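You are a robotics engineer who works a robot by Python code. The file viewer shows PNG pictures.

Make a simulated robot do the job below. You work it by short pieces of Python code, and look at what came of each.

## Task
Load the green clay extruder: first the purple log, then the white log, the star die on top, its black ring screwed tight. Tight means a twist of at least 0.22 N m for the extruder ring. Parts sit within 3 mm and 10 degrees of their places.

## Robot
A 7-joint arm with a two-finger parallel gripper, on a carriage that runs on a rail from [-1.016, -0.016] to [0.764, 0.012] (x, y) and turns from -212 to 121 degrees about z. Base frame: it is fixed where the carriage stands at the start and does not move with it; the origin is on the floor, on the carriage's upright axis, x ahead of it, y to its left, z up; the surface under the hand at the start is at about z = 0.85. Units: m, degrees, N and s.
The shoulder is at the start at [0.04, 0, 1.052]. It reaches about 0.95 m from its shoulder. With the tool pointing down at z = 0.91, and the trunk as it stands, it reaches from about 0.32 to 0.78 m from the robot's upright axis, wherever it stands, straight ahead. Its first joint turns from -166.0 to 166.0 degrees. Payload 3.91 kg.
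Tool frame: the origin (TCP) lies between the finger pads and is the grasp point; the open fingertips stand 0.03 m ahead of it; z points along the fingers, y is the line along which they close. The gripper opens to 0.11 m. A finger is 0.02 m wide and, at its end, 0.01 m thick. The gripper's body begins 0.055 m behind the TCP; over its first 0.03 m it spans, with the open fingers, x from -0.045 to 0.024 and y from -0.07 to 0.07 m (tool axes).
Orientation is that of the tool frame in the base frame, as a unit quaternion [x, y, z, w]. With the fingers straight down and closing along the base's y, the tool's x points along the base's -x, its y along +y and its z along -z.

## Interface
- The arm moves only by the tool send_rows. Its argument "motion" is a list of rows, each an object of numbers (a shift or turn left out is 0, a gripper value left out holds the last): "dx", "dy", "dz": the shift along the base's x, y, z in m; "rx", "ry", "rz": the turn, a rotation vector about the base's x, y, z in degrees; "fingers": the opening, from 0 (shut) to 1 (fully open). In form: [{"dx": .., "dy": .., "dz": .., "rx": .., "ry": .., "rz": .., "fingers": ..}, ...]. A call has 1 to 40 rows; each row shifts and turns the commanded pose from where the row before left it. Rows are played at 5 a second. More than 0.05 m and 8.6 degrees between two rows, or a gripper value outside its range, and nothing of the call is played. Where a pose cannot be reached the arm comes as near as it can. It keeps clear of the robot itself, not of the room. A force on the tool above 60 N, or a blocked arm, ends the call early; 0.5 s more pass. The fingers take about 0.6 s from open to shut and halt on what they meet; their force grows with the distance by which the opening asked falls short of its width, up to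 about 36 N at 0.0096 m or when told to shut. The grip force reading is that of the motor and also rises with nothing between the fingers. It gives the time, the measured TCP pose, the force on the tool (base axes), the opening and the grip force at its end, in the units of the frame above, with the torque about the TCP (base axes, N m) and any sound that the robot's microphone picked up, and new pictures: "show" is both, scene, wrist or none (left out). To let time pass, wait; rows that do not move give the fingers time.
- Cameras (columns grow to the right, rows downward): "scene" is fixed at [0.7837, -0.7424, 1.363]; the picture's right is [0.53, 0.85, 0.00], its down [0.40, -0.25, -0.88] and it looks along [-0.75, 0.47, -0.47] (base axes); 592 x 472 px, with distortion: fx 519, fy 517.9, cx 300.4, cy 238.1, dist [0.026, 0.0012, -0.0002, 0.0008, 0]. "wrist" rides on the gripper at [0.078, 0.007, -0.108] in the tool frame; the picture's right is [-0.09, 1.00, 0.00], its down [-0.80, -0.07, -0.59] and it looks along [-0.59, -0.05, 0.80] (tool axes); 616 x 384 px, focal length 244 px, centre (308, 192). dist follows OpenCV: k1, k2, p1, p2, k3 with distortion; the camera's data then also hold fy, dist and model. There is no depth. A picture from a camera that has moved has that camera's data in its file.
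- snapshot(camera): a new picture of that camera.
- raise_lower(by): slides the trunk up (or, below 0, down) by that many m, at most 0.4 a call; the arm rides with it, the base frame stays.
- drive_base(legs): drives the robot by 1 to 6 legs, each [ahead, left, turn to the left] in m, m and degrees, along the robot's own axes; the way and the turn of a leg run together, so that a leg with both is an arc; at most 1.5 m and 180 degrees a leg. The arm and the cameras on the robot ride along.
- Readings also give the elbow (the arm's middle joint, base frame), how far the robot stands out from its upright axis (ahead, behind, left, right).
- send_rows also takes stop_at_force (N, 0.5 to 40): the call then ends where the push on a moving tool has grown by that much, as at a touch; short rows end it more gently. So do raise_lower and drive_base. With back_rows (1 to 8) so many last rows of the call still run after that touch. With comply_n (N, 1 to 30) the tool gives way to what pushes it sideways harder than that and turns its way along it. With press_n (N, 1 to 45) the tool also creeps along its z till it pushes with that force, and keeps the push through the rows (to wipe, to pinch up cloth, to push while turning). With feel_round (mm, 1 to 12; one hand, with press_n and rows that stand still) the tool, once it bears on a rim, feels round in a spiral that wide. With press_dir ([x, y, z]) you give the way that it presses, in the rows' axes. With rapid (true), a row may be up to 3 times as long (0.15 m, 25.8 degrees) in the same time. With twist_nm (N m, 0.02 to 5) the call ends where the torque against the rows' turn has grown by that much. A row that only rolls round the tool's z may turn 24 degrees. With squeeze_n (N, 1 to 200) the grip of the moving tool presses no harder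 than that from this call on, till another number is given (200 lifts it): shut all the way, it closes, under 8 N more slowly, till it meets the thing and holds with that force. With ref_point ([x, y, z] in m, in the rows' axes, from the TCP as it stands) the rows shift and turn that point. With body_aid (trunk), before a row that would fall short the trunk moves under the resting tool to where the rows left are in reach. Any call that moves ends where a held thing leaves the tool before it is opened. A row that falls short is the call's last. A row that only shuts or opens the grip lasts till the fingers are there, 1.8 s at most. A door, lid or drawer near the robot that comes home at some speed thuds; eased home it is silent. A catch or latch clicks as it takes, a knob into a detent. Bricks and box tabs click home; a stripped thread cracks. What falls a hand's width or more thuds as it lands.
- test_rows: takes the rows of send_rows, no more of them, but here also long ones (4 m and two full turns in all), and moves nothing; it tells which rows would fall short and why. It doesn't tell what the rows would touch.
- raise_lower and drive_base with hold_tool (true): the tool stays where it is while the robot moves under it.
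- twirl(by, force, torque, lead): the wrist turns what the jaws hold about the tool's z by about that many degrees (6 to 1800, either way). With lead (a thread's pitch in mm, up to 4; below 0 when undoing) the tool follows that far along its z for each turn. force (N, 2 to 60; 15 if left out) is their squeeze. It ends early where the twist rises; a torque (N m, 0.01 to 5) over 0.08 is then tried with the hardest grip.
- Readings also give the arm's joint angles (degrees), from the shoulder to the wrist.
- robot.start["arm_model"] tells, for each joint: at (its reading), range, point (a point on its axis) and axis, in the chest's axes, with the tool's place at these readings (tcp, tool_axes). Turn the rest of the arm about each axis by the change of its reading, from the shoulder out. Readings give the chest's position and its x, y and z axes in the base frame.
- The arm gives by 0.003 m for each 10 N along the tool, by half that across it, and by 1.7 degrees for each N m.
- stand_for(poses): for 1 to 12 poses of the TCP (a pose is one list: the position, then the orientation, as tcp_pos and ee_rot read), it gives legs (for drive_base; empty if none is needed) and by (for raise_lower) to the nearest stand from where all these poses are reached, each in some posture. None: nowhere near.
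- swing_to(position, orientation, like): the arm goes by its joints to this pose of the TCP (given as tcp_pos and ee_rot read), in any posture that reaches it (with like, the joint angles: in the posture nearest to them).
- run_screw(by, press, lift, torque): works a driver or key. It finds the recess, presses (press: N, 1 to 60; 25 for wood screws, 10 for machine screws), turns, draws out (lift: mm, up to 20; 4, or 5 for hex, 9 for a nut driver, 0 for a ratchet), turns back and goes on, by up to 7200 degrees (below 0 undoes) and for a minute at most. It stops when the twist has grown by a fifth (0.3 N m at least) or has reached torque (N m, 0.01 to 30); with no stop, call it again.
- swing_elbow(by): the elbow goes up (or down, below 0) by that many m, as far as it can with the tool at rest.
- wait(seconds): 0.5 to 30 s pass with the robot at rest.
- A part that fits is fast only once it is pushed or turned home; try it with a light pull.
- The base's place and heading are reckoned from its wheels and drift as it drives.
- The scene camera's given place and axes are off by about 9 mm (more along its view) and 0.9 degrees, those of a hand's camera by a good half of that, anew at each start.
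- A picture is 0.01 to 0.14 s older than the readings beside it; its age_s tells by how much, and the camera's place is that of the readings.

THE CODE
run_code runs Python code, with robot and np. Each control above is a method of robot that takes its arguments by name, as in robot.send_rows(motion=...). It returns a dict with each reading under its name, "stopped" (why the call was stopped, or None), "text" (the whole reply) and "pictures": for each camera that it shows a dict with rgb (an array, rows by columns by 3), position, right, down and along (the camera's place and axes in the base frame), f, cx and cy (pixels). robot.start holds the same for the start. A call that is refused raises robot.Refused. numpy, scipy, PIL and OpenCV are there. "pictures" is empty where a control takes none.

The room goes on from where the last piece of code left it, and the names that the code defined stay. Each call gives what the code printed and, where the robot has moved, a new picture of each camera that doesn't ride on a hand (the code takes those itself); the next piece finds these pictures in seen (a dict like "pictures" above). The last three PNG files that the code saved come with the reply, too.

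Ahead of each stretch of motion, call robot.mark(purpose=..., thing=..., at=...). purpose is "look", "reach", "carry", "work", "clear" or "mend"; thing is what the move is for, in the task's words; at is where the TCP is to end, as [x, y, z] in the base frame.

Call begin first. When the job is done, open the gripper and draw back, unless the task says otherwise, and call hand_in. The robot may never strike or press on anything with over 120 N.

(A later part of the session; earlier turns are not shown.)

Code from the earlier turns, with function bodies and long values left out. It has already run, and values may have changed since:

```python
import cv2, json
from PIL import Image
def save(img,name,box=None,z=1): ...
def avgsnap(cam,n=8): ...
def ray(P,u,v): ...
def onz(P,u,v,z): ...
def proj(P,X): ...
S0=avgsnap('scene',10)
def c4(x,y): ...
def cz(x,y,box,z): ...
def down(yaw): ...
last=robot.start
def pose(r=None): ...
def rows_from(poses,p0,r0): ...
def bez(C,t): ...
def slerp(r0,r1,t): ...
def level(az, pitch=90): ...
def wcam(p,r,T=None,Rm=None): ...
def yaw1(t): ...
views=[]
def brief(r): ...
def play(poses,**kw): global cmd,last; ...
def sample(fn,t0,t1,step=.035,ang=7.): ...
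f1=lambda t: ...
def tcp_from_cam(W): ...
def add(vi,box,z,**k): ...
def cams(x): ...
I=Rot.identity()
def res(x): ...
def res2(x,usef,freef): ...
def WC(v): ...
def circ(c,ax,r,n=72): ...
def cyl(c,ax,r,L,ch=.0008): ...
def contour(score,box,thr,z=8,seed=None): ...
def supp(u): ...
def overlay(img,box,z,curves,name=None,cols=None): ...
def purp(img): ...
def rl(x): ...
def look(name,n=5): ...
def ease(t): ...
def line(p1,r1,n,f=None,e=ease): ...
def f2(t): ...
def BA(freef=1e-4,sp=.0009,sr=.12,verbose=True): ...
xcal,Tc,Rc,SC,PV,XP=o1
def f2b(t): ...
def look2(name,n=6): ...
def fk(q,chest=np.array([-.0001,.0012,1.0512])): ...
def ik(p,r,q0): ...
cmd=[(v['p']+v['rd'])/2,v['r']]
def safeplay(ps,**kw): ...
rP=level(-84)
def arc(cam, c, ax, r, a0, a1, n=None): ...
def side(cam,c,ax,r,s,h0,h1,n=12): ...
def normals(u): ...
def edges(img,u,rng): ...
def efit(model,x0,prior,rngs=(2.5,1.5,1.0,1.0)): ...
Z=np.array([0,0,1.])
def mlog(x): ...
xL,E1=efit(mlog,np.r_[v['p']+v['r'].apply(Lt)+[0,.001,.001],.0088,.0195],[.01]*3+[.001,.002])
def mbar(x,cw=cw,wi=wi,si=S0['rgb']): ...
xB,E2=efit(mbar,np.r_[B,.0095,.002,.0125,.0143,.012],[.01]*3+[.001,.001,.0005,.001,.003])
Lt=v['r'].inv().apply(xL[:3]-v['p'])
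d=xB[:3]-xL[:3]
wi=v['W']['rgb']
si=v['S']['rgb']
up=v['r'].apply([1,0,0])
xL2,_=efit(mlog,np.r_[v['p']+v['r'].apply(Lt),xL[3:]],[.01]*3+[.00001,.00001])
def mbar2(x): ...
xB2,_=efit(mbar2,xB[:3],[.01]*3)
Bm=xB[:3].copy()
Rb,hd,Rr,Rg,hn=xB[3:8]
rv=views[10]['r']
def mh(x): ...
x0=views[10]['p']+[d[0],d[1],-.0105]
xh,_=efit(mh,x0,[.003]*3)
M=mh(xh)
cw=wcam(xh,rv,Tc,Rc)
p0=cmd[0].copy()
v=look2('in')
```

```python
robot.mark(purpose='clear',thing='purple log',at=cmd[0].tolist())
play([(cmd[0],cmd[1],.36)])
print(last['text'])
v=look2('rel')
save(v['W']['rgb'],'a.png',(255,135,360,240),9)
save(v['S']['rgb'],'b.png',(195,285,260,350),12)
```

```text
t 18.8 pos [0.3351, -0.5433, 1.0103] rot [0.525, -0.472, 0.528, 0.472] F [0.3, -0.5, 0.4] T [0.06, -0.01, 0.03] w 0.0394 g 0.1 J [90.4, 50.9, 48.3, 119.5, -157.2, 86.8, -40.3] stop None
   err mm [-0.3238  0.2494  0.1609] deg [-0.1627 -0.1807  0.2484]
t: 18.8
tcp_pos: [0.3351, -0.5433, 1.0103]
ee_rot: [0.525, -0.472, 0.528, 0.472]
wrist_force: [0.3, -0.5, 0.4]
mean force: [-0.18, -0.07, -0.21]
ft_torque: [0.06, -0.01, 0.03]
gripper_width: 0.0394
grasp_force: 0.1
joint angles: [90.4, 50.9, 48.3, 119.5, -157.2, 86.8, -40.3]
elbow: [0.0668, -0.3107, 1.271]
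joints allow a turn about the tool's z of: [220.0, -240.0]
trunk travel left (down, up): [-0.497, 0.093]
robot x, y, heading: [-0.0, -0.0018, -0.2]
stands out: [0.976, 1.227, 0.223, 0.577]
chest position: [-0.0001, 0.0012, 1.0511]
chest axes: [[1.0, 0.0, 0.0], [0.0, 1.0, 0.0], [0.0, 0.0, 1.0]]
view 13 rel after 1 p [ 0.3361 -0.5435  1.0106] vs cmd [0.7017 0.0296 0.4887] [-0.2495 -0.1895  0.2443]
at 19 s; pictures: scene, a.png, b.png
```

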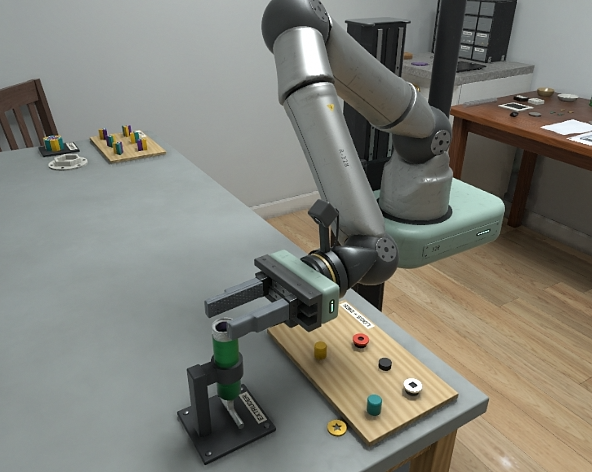

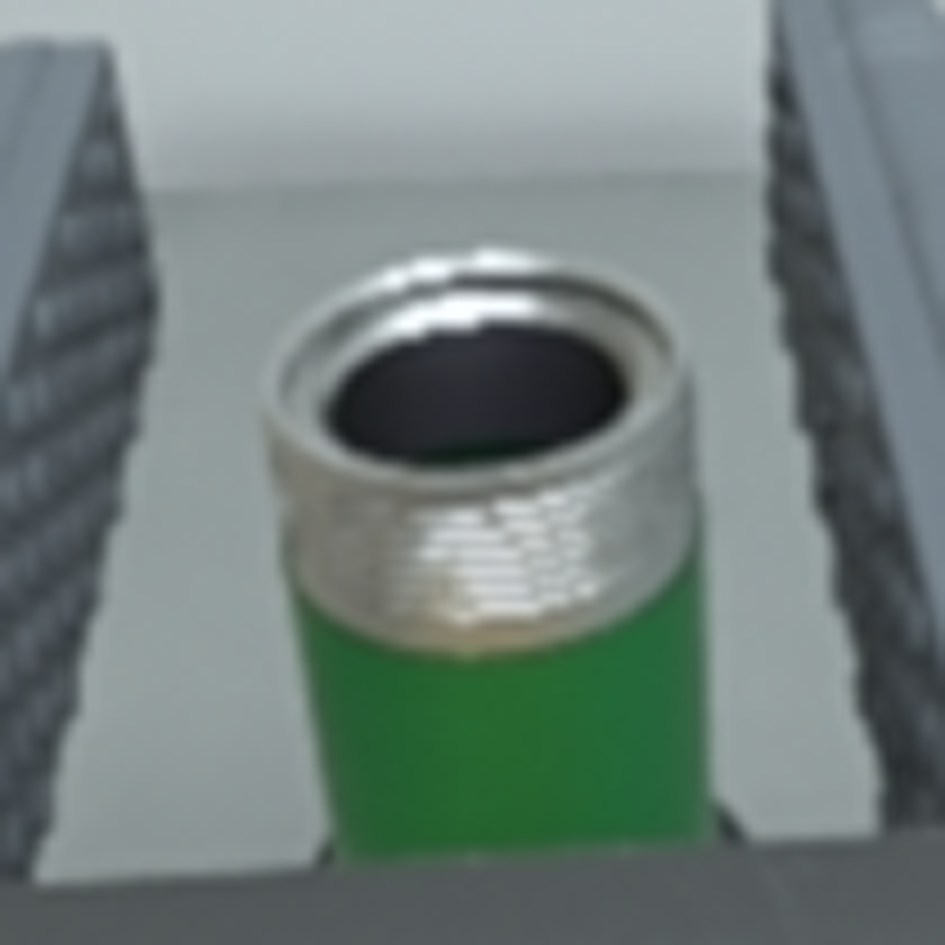

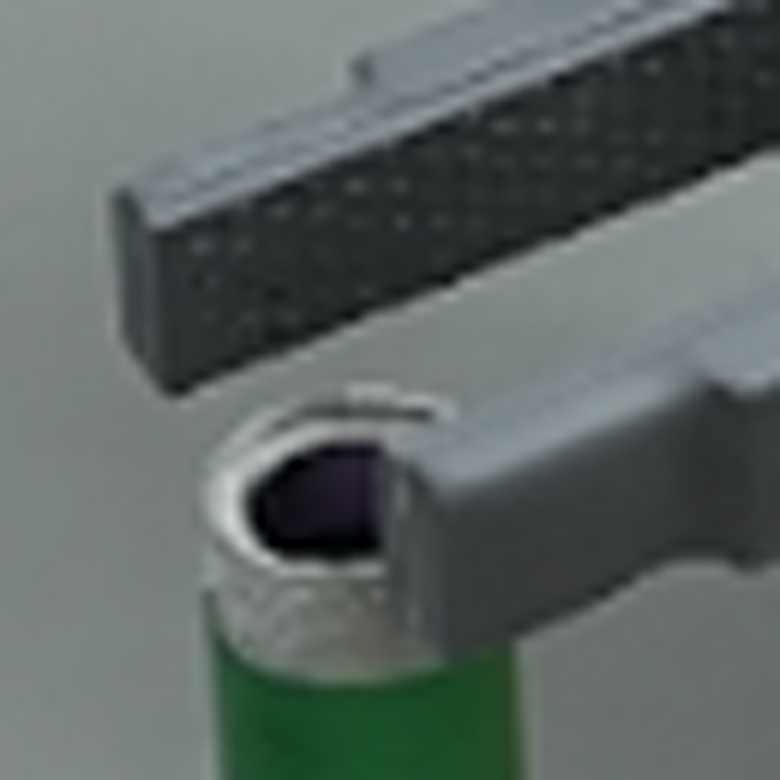

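```python
Wl=XP['white'].copy()
p0,r0=cmd
pw=np.array([Wl[0],Wl[1],.918])
C3=[p0,p0+[-.008,.05,.05],[.18,-.375,1.04],pw]
def f3(t):
    s=ease(np.clip((t-.05)/.85,0,1))
    return bez(C3,t),level(-84-6*s,90*(1-s)),.36
ps=sample(f3,0,1,step=.03)
ps=ps[:-1]+[(.25*ps[-2][0]+.75*ps[-1][0],ps[-1][1],.36),ps[-1]]
for p,r,_ in ps[:4]: print(p+r.apply([-.01,0,.03])-Bm)
robot.mark(purpose='reach',thing='white log',at=[Wl[0],Wl[1],.889])
safeplay(ps)
v=look2('prewhite')
Q=cyl(Wl-[0,0,.01],Z,.009,.02)
tips=np.array([v['p']+v['r'].apply([sx*.0092,sy*.0197,.029]) for sy in(1,-1) for sx in (1,-1)])
overlay(v['W']['rgb'],(255,100,365,200),9,[proj(WC(v),Q[::3]),proj(WC(v),tips)],'a.png')
overlay(v['S']['rgb'],(272,255,337,315),16,[proj(SC,Q[::3]),proj(SC,tips)],'b.png');
```

```text
[-0.0085  0.0122  0.0158]
[-0.0213  0.0316  0.019 ]
[-0.0324  0.0467  0.0183]
[-0.0431  0.0606  0.0161]
t 22.8 pos [0.1698, -0.3542, 0.9179] rot [-0.706, 0.708, 0.0, 0.001] F [0.8, 0.0, -0.2] T [-0.03, 0.01, -0.01] w 0.0394 g 0.1 J [131.0, 44.5, 76.5, 129.9, -56.9, 54.2, -107.5] stop None
   err mm [ 2.5993 -1.1581 -0.1   ] deg [ 0.081  -0.081  -0.1621]
view 14 prewhite after 2 p [ 0.169  -0.3524  0.9191] vs cmd [1.8133 0.6743 1.1329] [ 0.0862 -0.2493 -0.2653]
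at 23 s; pictures: scene, a.png, b.png
```

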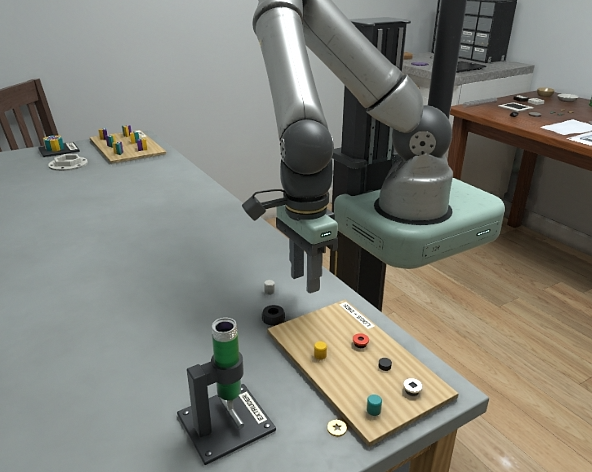

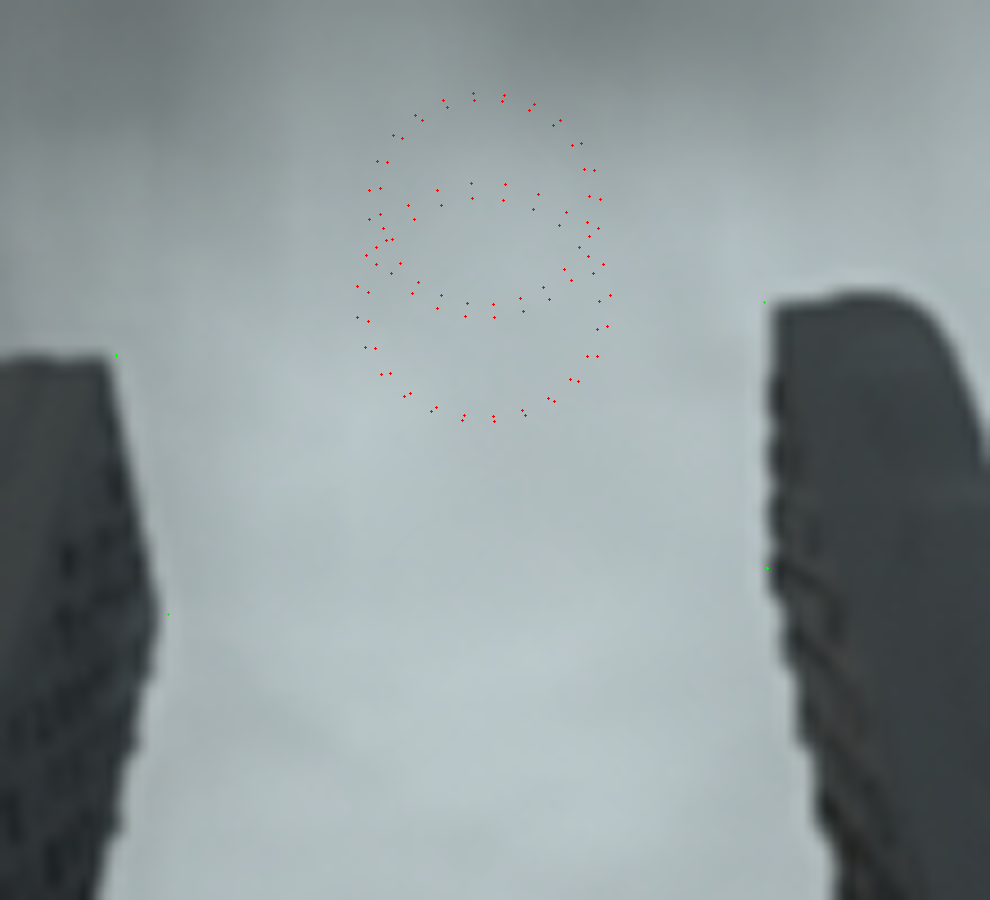

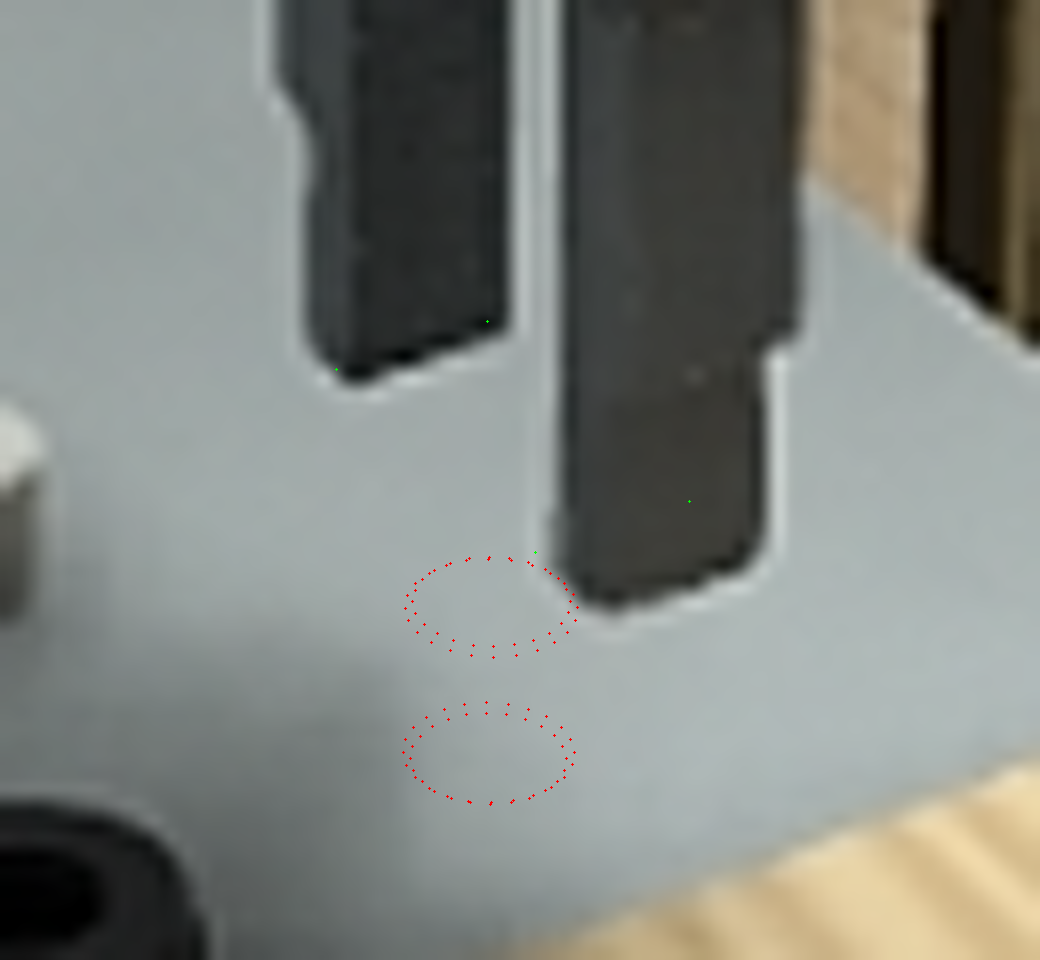

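```python
print(last['text'])
v=look2('prewhite2')
print(onz(SC,269,287,.858))
save(v['W']['rgb'],'a.png',(0,0,616,260),2.5)
save(v['S']['rgb'],'b.png',(240,255,340,335),11)
Image.fromarray(np.hstack([cv2.resize(views[k]['S']['rgb'][255:335,240:340],None,fx=4,fy=4,interpolation=cv2.INTER_CUBIC) for k in (9,10,13,14)])).save('c.png')
```

```text
t: 22.8
tcp_pos: [0.1698, -0.3542, 0.9179]
ee_rot: [-0.706, 0.708, 0.0, 0.001]
wrist_force: [0.8, 0.0, -0.2]
ft_torque: [-0.03, 0.01, -0.01]
gripper_width: 0.0394
grasp_force: 0.1
joint angles: [131.0, 44.5, 76.5, 129.9, -56.9, 54.2, -107.5]
elbow: [-0.1098, -0.2284, 1.3139]
joints allow a turn about the tool's z of: [360.0, -70.0]
trunk travel left (down, up): [-0.497, 0.093]
robot x, y, heading: [-0.0, -0.0018, -0.2]
stands out: [0.976, 1.228, 0.223, 0.456]
chest position: [-0.0001, 0.0012, 1.051]
chest axes: [[1.0, 0.0, 0.0], [0.0, 1.0, 0.0], [0.0, 0.0, 1.0]]
view 15 prewhite2 after 1 p [ 0.169  -0.3524  0.9191] vs cmd [1.8133 0.6743 1.1329] [ 0.0862 -0.2493 -0.2653]
[ 0.1122 -0.3864  0.858 ]
at 23 s; pictures: a.png, b.png, c.png
```

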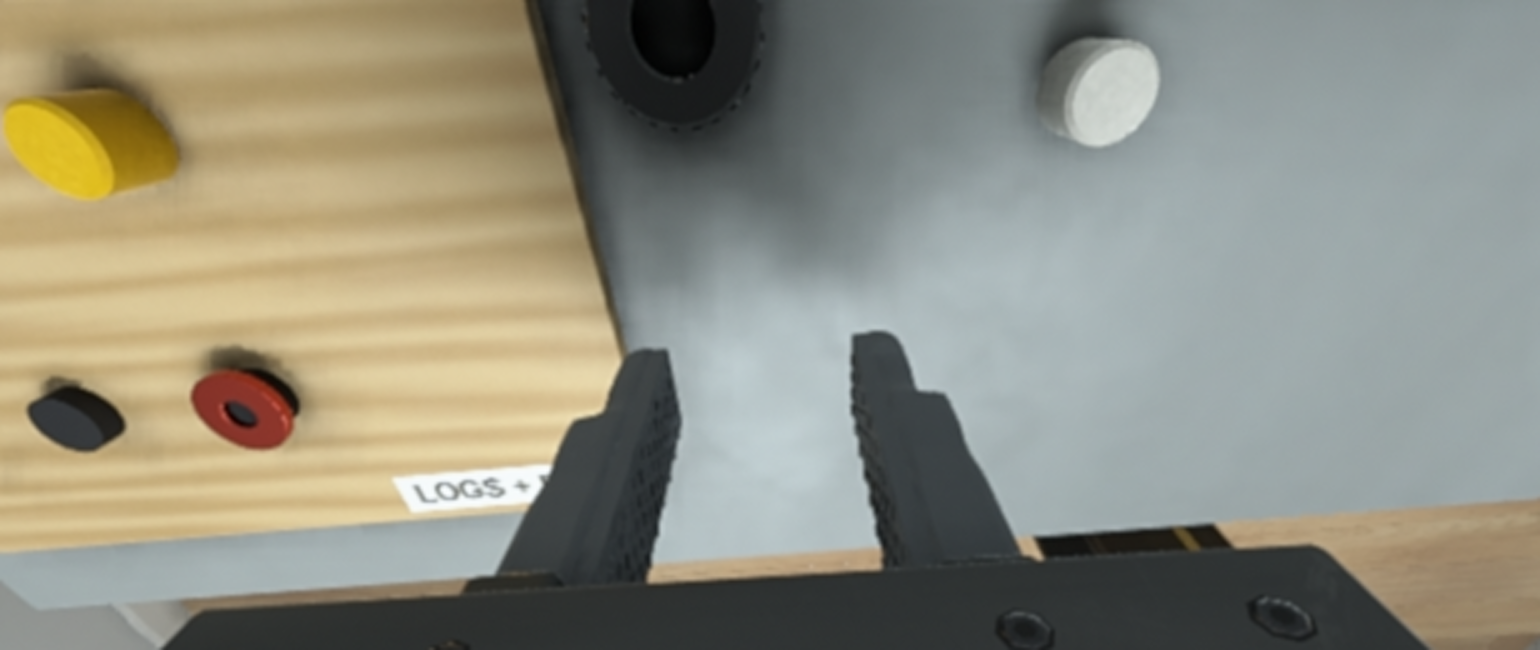

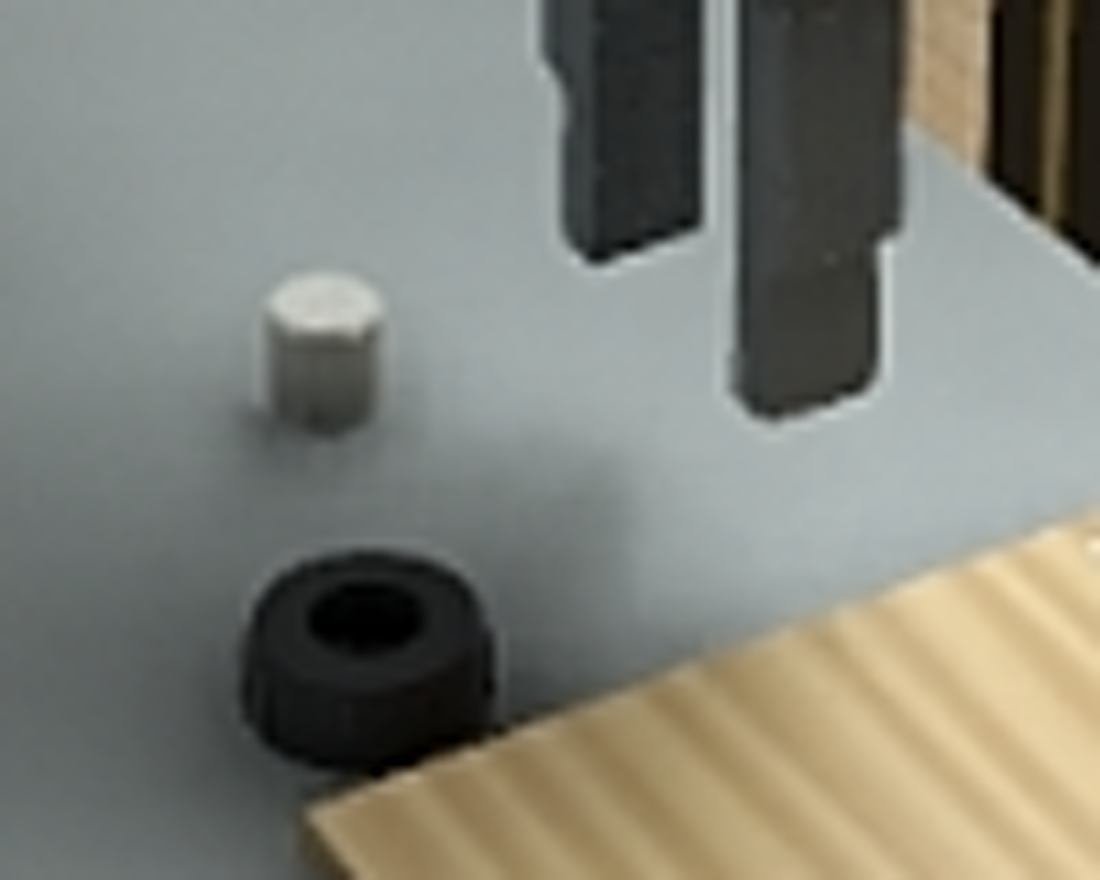

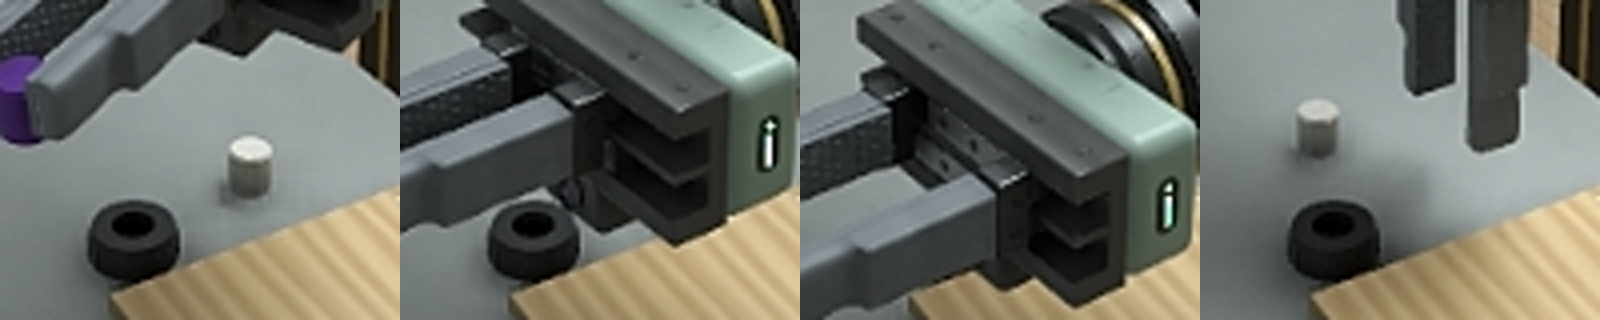

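```python
def tri(*cu):
    A=np.zeros((3,3));b=np.zeros(3)
    for c,u in cu:
        d=ray(c,*u);M=np.eye(3)-np.outer(d,d);A+=M;b+=M@c['position']
    return np.linalg.solve(A,b)
cw=wcam((v['p']+v['rd'])/2,v['r'],Tc,Rc)
Wl=tri((cw,cz(1112,94,(0,0),2.5)),(SC,cz(325,303,(240,255),11)));print(Wl,onz(cw,*cz(1112,94,(0,0),2.5),.868))
p0,r0=cmd
pw=np.array([Wl[0],Wl[1],.904])
robot.mark(purpose='reach',thing='white log',at=[Wl[0],Wl[1],.889])
ps=[(bez([p0,[pw[0],pw[1],.92],pw],ease(t)),down(90),.36) for t in np.arange(1,7)/6]
safeplay(ps)
v=look2('prewhite3')
Q=cyl(Wl-[0,0,.01],Z,.009,.02)
tips=np.array([v['p']+v['r'].apply([sx*.0092,sy*.0197,.029]) for sy in(1,-1) for sx in (1,-1)])
overlay(v['W']['rgb'],(255,100,365,200),9,[proj(WC(v),Q[::3]),proj(WC(v),tips)],'a.png')
overlay(v['S']['rgb'],(240,250,305,310),16,[proj(SC,Q[::3]),proj(SC,tips)],'b.png');
```

```text
[ 0.0988 -0.3906  0.8638] [ 0.0942 -0.3996  0.868 ]
t 25.1 pos [0.0998, -0.3896, 0.9035] rot [-0.706, 0.708, 0.0, 0.001] F [0.2, 1.1, 0.0] T [-0.01, 0.01, 0.0] w 0.0394 g 0.0 J [130.4, 34.7, 59.0, 126.9, -45.3, 43.2, -130.0] stop None
   err mm [ 1.0498  0.993  -0.5   ] deg [ 0.081  -0.081  -0.1621]
view 16 prewhite3 after 1 p [ 0.0995 -0.3904  0.9037] vs cmd [ 0.7679  0.1667 -0.2751] [ 0.0995 -0.0278 -0.1353]
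at 25 s; pictures: scene, a.png, b.png
```

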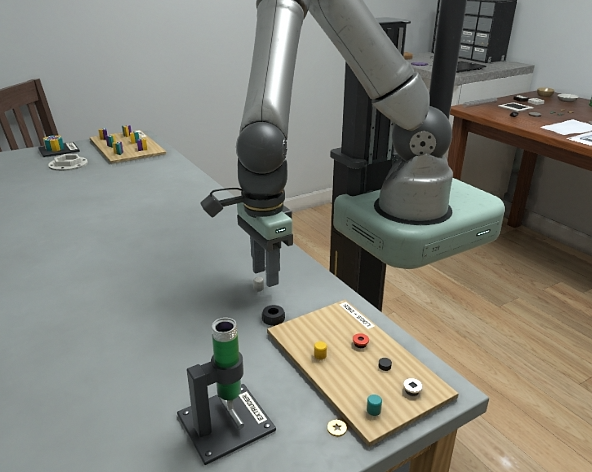

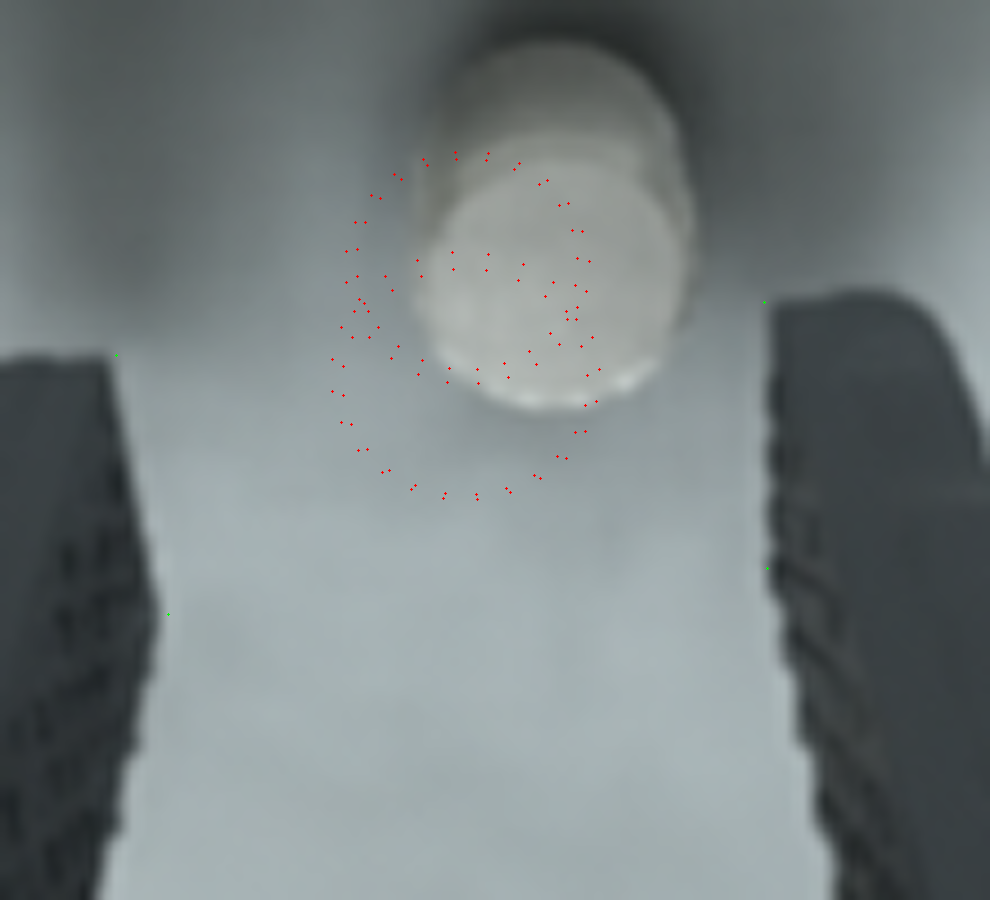

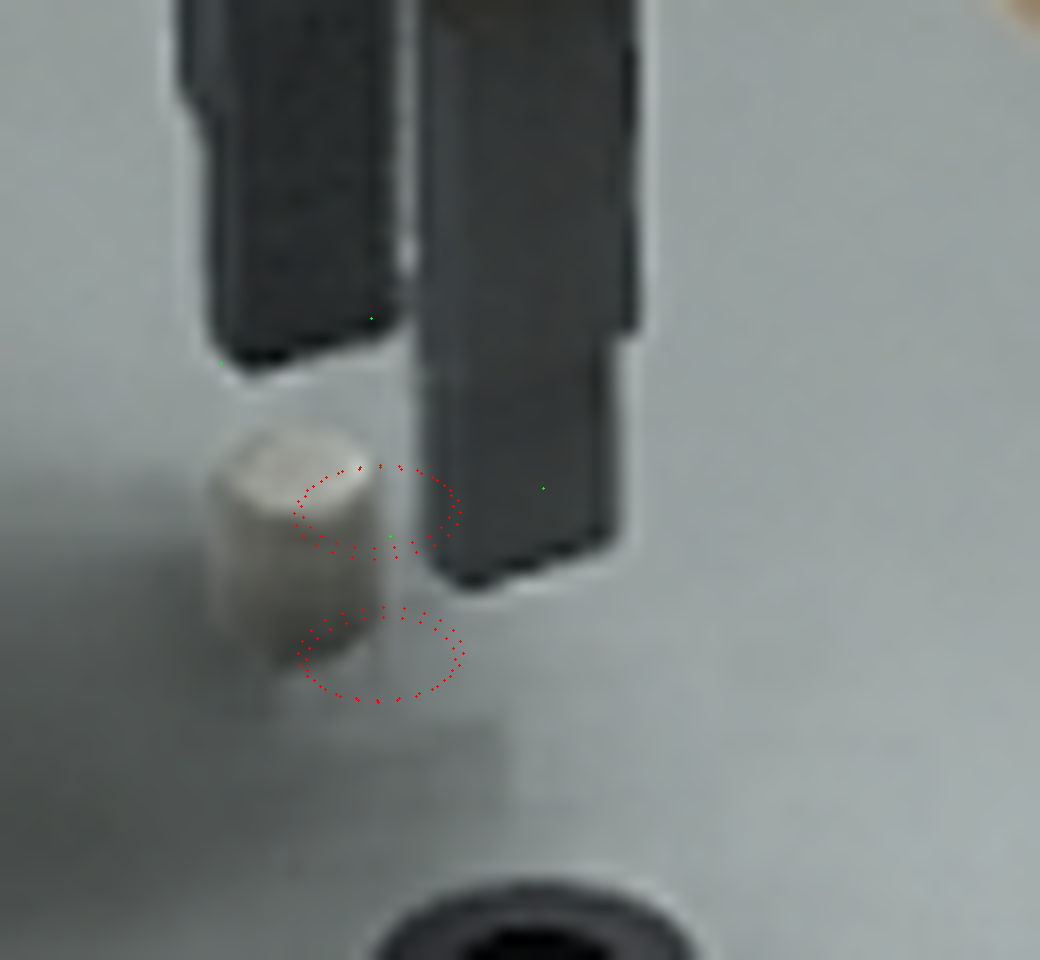

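```python
v=look2('prewhite4')
cw=wcam((v['p']+v['rd']+cmd[0])/3,down(90),Tc,Rc)
uw=cz(553,283,(255,100),9);us=cz(295,470,(240,250),16)
print(tri((cw,uw),(SC,us)),onz(cw,*uw,.868),onz(SC,*us,.868))
for cam,b in (('W',(100,160,295,340)),('S',(272,296,248,268))):
    print(cv2.phaseCorrelate(views[16][cam]['rgb'][b[0]:b[1],b[2]:b[3],1].astype(float),v[cam]['rgb'][b[0]:b[1],b[2]:b[3],1].astype(float)),v[cam]['age_s'],views[16][cam]['age_s'],views[15][cam]['age_s'])
Wl=onz(cw,*uw,.868)
Q=cyl(Wl-[0,0,.01],Z,.009,.02)
overlay(v['W']['rgb'],(255,90,365,200),9,[proj(cw,Q[::3])],'a.png')
overlay(v['S']['rgb'],(240,250,305,310),12,[proj(SC,Q[::3])],'b.png');
```

```text
view 17 prewhite4 after 1 p [ 0.0995 -0.3904  0.9037] vs cmd [ 0.7679  0.1667 -0.2751] [ 0.0995 -0.0278 -0.1353]
[ 0.0923 -0.3978  0.8669] [ 0.0922 -0.3989  0.868 ] [ 0.0937 -0.3979  0.868 ]
((0.49693194050725253, -0.03965165011056371), 0.9737925671578663) 0.054 0.054 0.042
((0.0023554434857153694, 0.009017091808452449), 0.9953968262949436) 0.096 0.096 0.117
at 25 s; pictures: a.png, b.png
```

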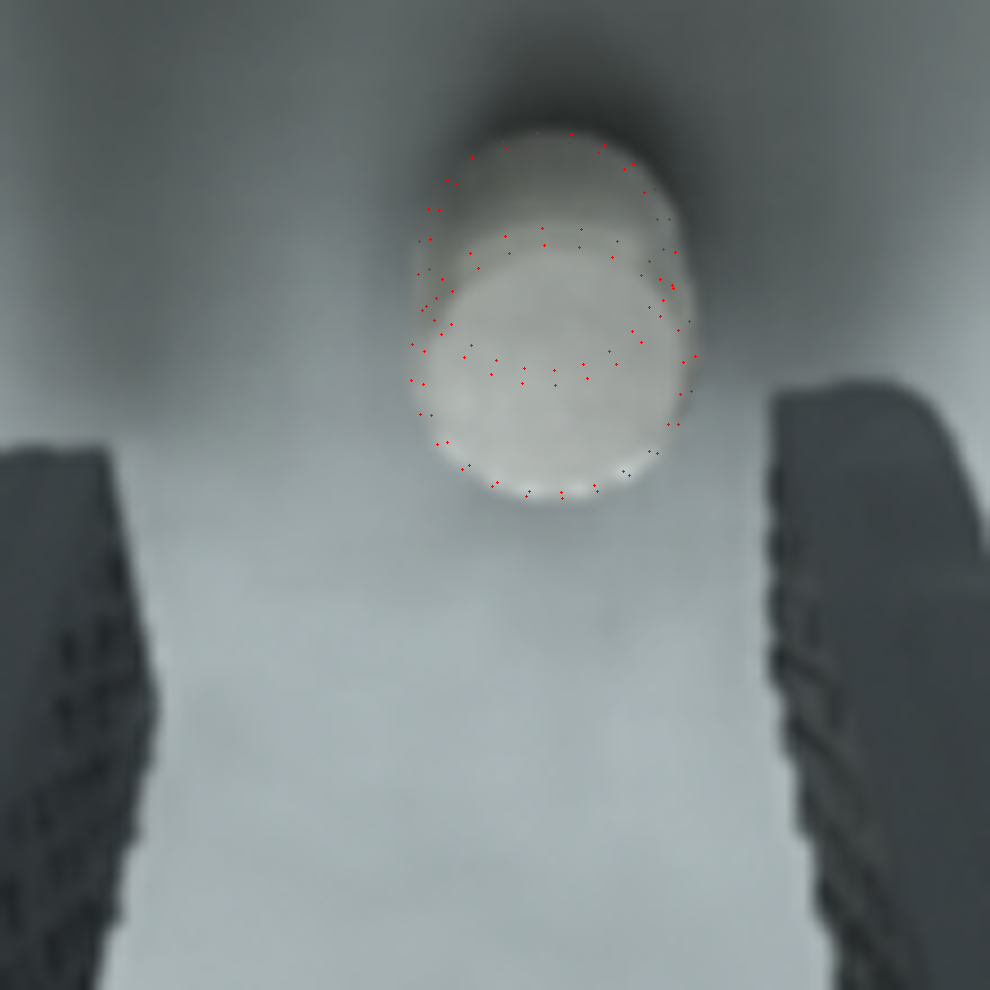

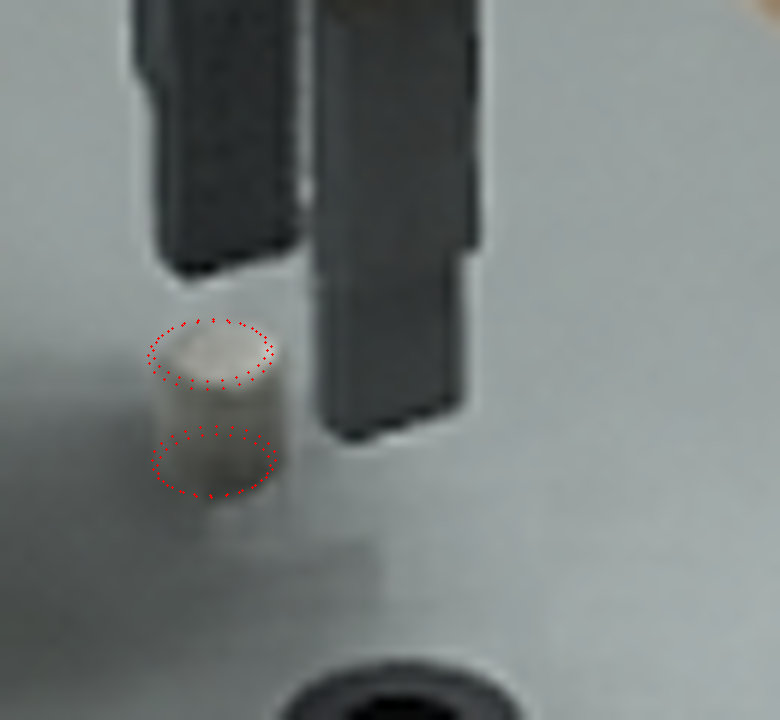

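```python
hp=(v['p']+v['rd']+cmd[0])/3
g=cmd[0]+(Wl-hp);g[2]=.8878
robot.mark(purpose='reach',thing='white log',at=g.tolist())
p0=cmd[0]
safeplay([(bez([p0,[g[0],g[1],.901],g],ease(t)),down(90),.36) for t in np.arange(1,5)/4])
v=look2('atwhite')
ct=wcam(np.zeros(3),I,Tc,Rc)
Q=cyl([0,0,.8878-.858],Z,.009,.02)
overlay(v['W']['rgb'],(255,100,365,200),9,[proj(ct,Q[::3])],'a.png')
save(v['S']['rgb'],'b.png',(230,250,295,310),10)
```

```text
t 26.1 pos [0.092, -0.4004, 0.889] rot [-0.706, 0.708, 0.0, 0.001] F [0.2, 0.1, 0.7] T [-0.01, -0.02, 0.02] w 0.0394 g 0.0 J [129.2, 36.9, 56.1, 125.8, -47.6, 42.3, -129.9] stop None
   err mm [ 0.3963 -1.1358  1.2   ] deg [ 0.081  -0.081  -0.1621]
view 18 atwhite after 1 p [ 0.0917 -0.3992  0.8871] vs cmd [ 0.0559  0.067  -0.7395] [ 0.1199 -0.0977 -0.2156]
at 26 s; pictures: scene, a.png, b.png
```

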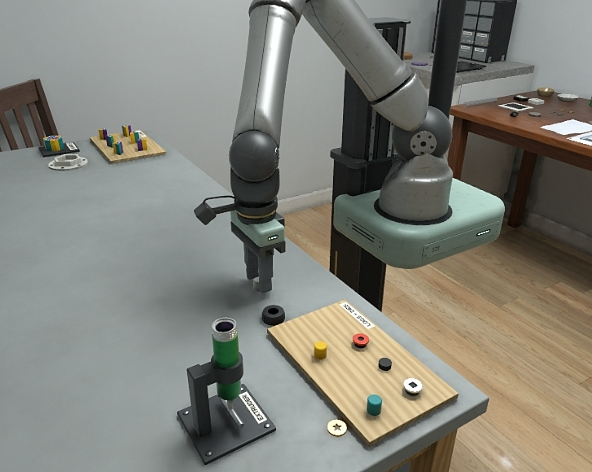

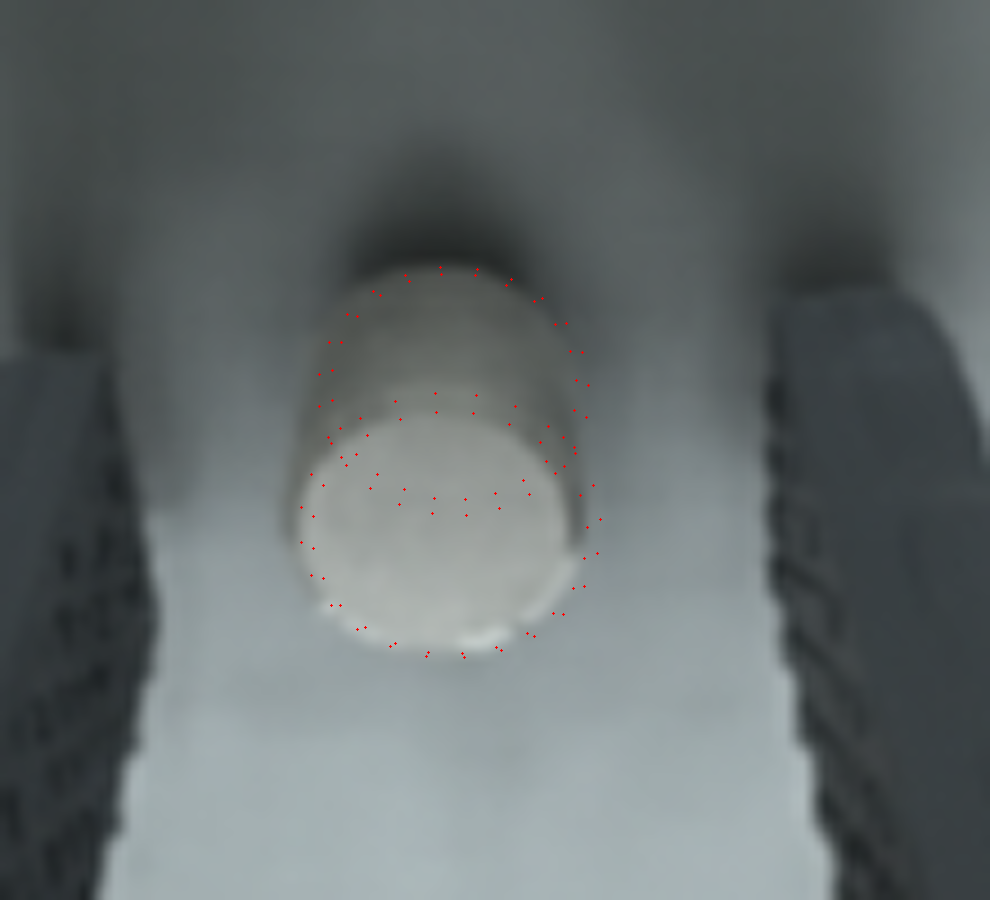

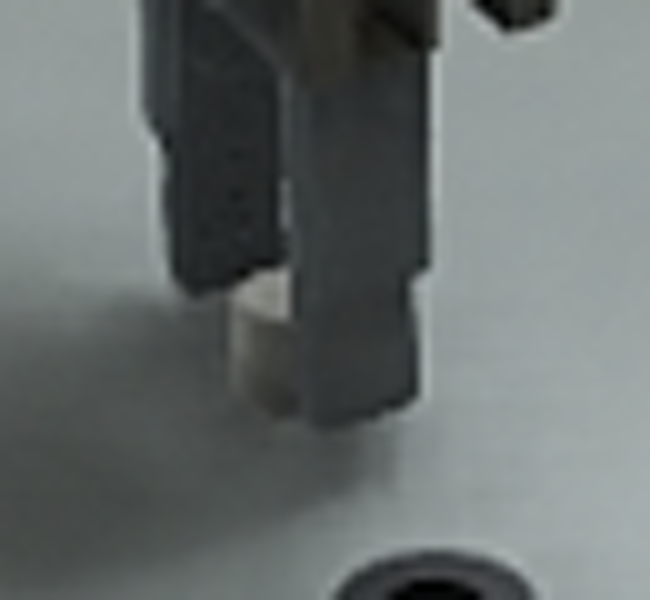

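```python
g2=cmd[0]+[.0007,0,0]
play([(g2,cmd[1],.25),(g2,cmd[1],0.0)],squeeze_n=12)
v=look2('gripwhite')
assert .015<last['gripper_width']<.02
p0=cmd[0]
pw=Bm+[0,0,.040+.028]
C4=[p0,p0+[0,0,.12],[.2,-.47,1.11],pw+[0,0,.05],pw]
ps=[(bez(C4,ease(t)),down(90),None) for t in np.arange(1,18)/17]
print(max(np.linalg.norm(b[0]-a[0]) for a,b in zip(ps[:-1],ps[1:])))
robot.mark(purpose='carry',thing='white log',at=(Bm+[0,0,.031]).tolist())
safeplay(ps+[ps[-1]])
v=look2('whiteover')
Q=v['p']+v['r'].apply(cyl([0,0,.0298],Z,.009,.02))
overlay(v['W']['rgb'],(265,85,350,185),11,[proj(WC(v),Q[::3]),proj(WC(v),circ(Bm,Z,.014))],'a.png')
overlay(v['S']['rgb'],(195,275,260,345),14,[proj(SC,Q[::3]),proj(SC,circ(Bm,Z,.014))],'b.png');
```

```text
t 28.1 pos [0.092, -0.4003, 0.8891] rot [-0.706, 0.708, 0.0, 0.001] F [0.3, 0.0, -0.5] T [-0.01, 0.0, 0.02] w 0.0174 g 10.4 J [129.2, 36.9, 56.2, 125.8, -47.6, 42.3, -129.9] stop None
   err mm [-0.3037 -1.0358  1.3   ] deg [ 0.081  -0.081  -0.1621]
view 19 gripwhite after 1 p [ 0.0917 -0.3991  0.8871] vs cmd [-0.6515  0.1252 -0.6698] [ 0.0979 -0.0938 -0.2157]
0.04309329534508351
t 32.0 pos [0.3375, -0.5632, 1.0671] rot [-0.706, 0.708, 0.0, 0.001] F [0.4, -0.6, 0.5] T [-0.02, -0.02, -0.04] w 0.0175 g 9.8 J [88.4, 51.1, 56.4, 61.8, -40.5, 85.2, -130.7] stop None
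   err mm [-0.1714 -0.0798  0.2214] deg [ 0.081  -0.081  -0.1621]
view 20 whiteover after 1 p [ 0.3373 -0.5627  1.0679] vs cmd [-0.4103  0.4049  1.0692] [ 0.116  -0.0314 -0.3097]
at 32 s; pictures: scene, a.png, b.png
```

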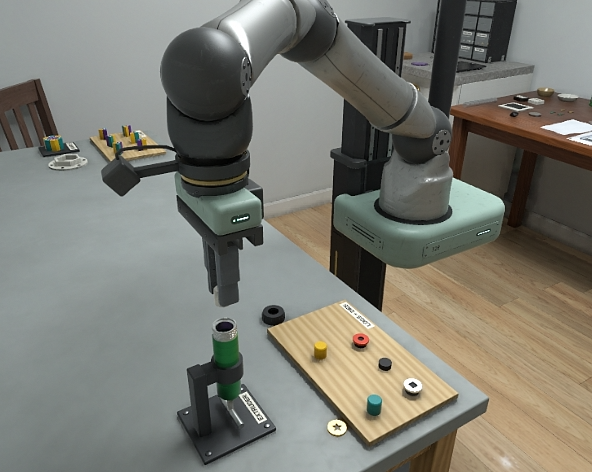

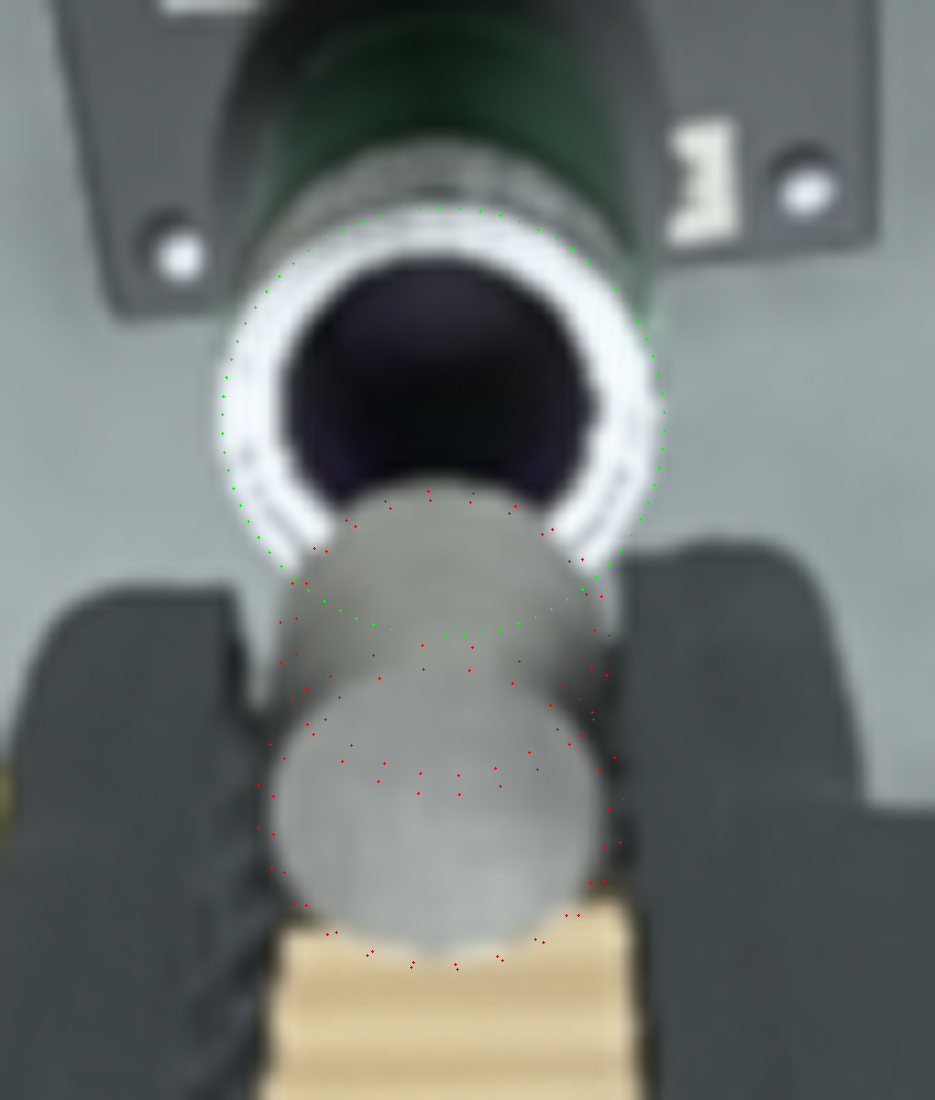

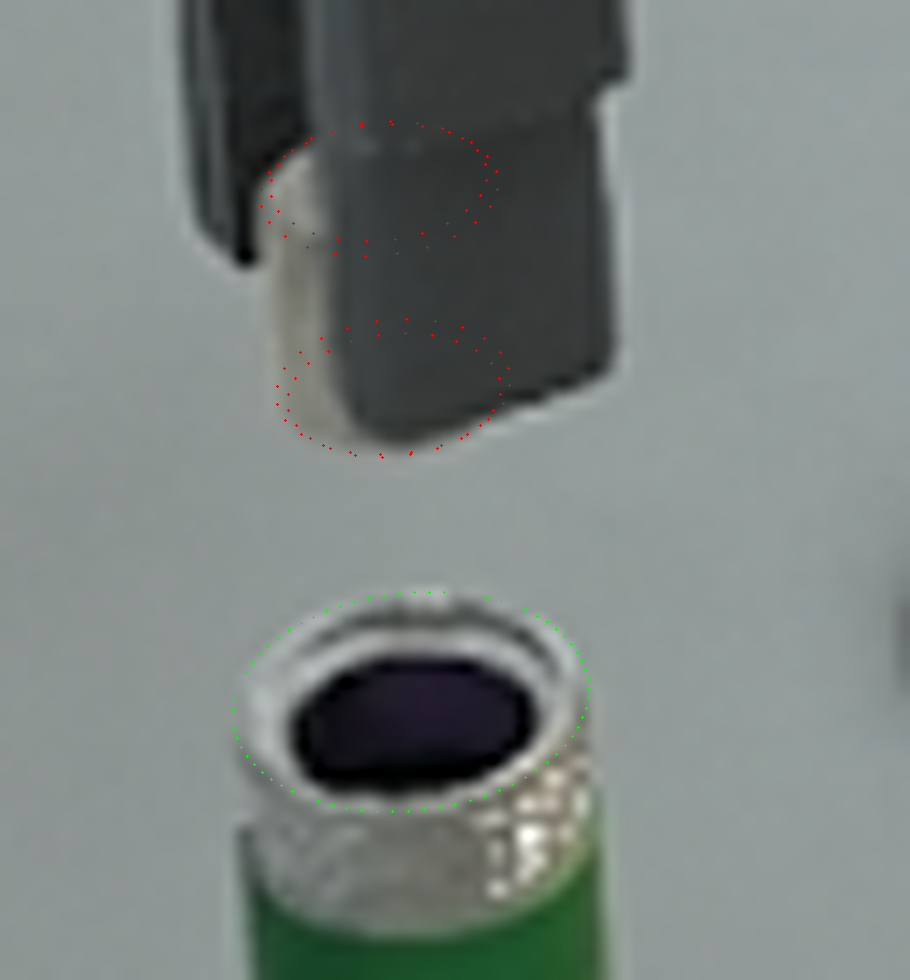

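```python
wi=v['W']['rgb'];si=v['S']['rgb'];rv=v['r']
def mw(x):
    c=x[:3];r=.0088;L=.0196
    return [(wi,proj(ct,arc(ct,c+Z*L/2,-Z,r-.0006,-50,50))),(wi,proj(ct,arc(ct,c-Z*L/2,-Z,r-.0006,140,220)))]
Lw,_=efit(mw,[.0008,0,.0298],[.003,.003,.0005]);print('log in tool',Lw)
def mb(x):
    cw=wcam(x[:3],rv,Tc,Rc)
    return [(wi,proj(cw,arc(cw,Bm-Z*hd,Z,x[3],-125,125))),(wi,proj(cw,arc(cw,Bm,Z,x[4],-125,125)))]
xh,_=efit(mb,np.r_[v['p'],.0097,.014],[.003,.003,.0005,.002,.002]);print(xh,cmd[0])
d=Bm-xh[:3]-rv.apply(Lw);print('diff',d*1e3)
assert np.abs(d[:2]).max()<.003
p0=cmd[0];g=p0+d+[0,0,.0098+.0015]
safeplay([(bez([p0,[g[0],g[1],p0[2]-.01],g],ease(t)),down(90),None) for t in np.arange(1,5)/4])
xh0=xh[:3]+g-p0;Rb2,Ro2=xh[3:]
v=look2('whiterim');wi=v['W']['rgb'];si=v['S']['rgb']
def mb2(x):
    cw=wcam(x[:3],rv,Tc,Rc)
    return [(wi,proj(cw,arc(cw,Bm-Z*hd,Z,Rb2,-60,60))),(wi,proj(cw,arc(cw,Bm,Z,Ro2,-75,75)))]
xh,_=efit(mb2,xh0,[.003,.003,.0003]);print(xh0,xh,'diff',(Bm-xh-rv.apply(Lw))*1e3)
Q=xh+rv.apply(cyl(Lw,Z,.0088,.0196))
overlay(wi,(265,95,350,185),11,[np.vstack([u for _,u in mb2(xh)+mw(Lw)])],'a.png')
overlay(si,(195,285,260,350),14,[proj(SC,Q[::3]),proj(SC,circ(Bm,Z,.014))],'b.png');
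```

```text
rms px per curve [0.26, 0.4]
log in tool [0.0019 0.     0.0278]
  rms px per curve [0.15, 0.14]
[ 0.3369 -0.5625  1.068   0.0101  0.0139] [ 0.3377 -0.5631  1.0669]
diff [  0.7854   1.2219 -41.3142]
t 33.3 pos [0.3378, -0.5609, 1.0365] rot [-0.706, 0.708, 0.0, 0.001] F [0.3, 0.2, -0.1] T [-0.01, -0.03, -0.01] w 0.0175 g 10.1 J [89.6, 52.8, 57.1, 65.5, -42.4, 81.8, -128.9] stop None
   err mm [-0.6568  0.9982 -0.3644] deg [ 0.081  -0.081  -0.1621]
view 21 whiterim after 1 p [ 0.3381 -0.5621  1.0371] vs cmd [-0.3875 -0.2166  0.2065] [ 0.0592 -0.0326 -0.2403]
  rms px per curve [0.28, 0.38]
[ 0.3377 -0.5612  1.0379] [ 0.3378 -0.562   1.0381] diff [ -0.143    0.7957 -11.4828]
at 33 s; pictures: scene, a.png, b.png
```

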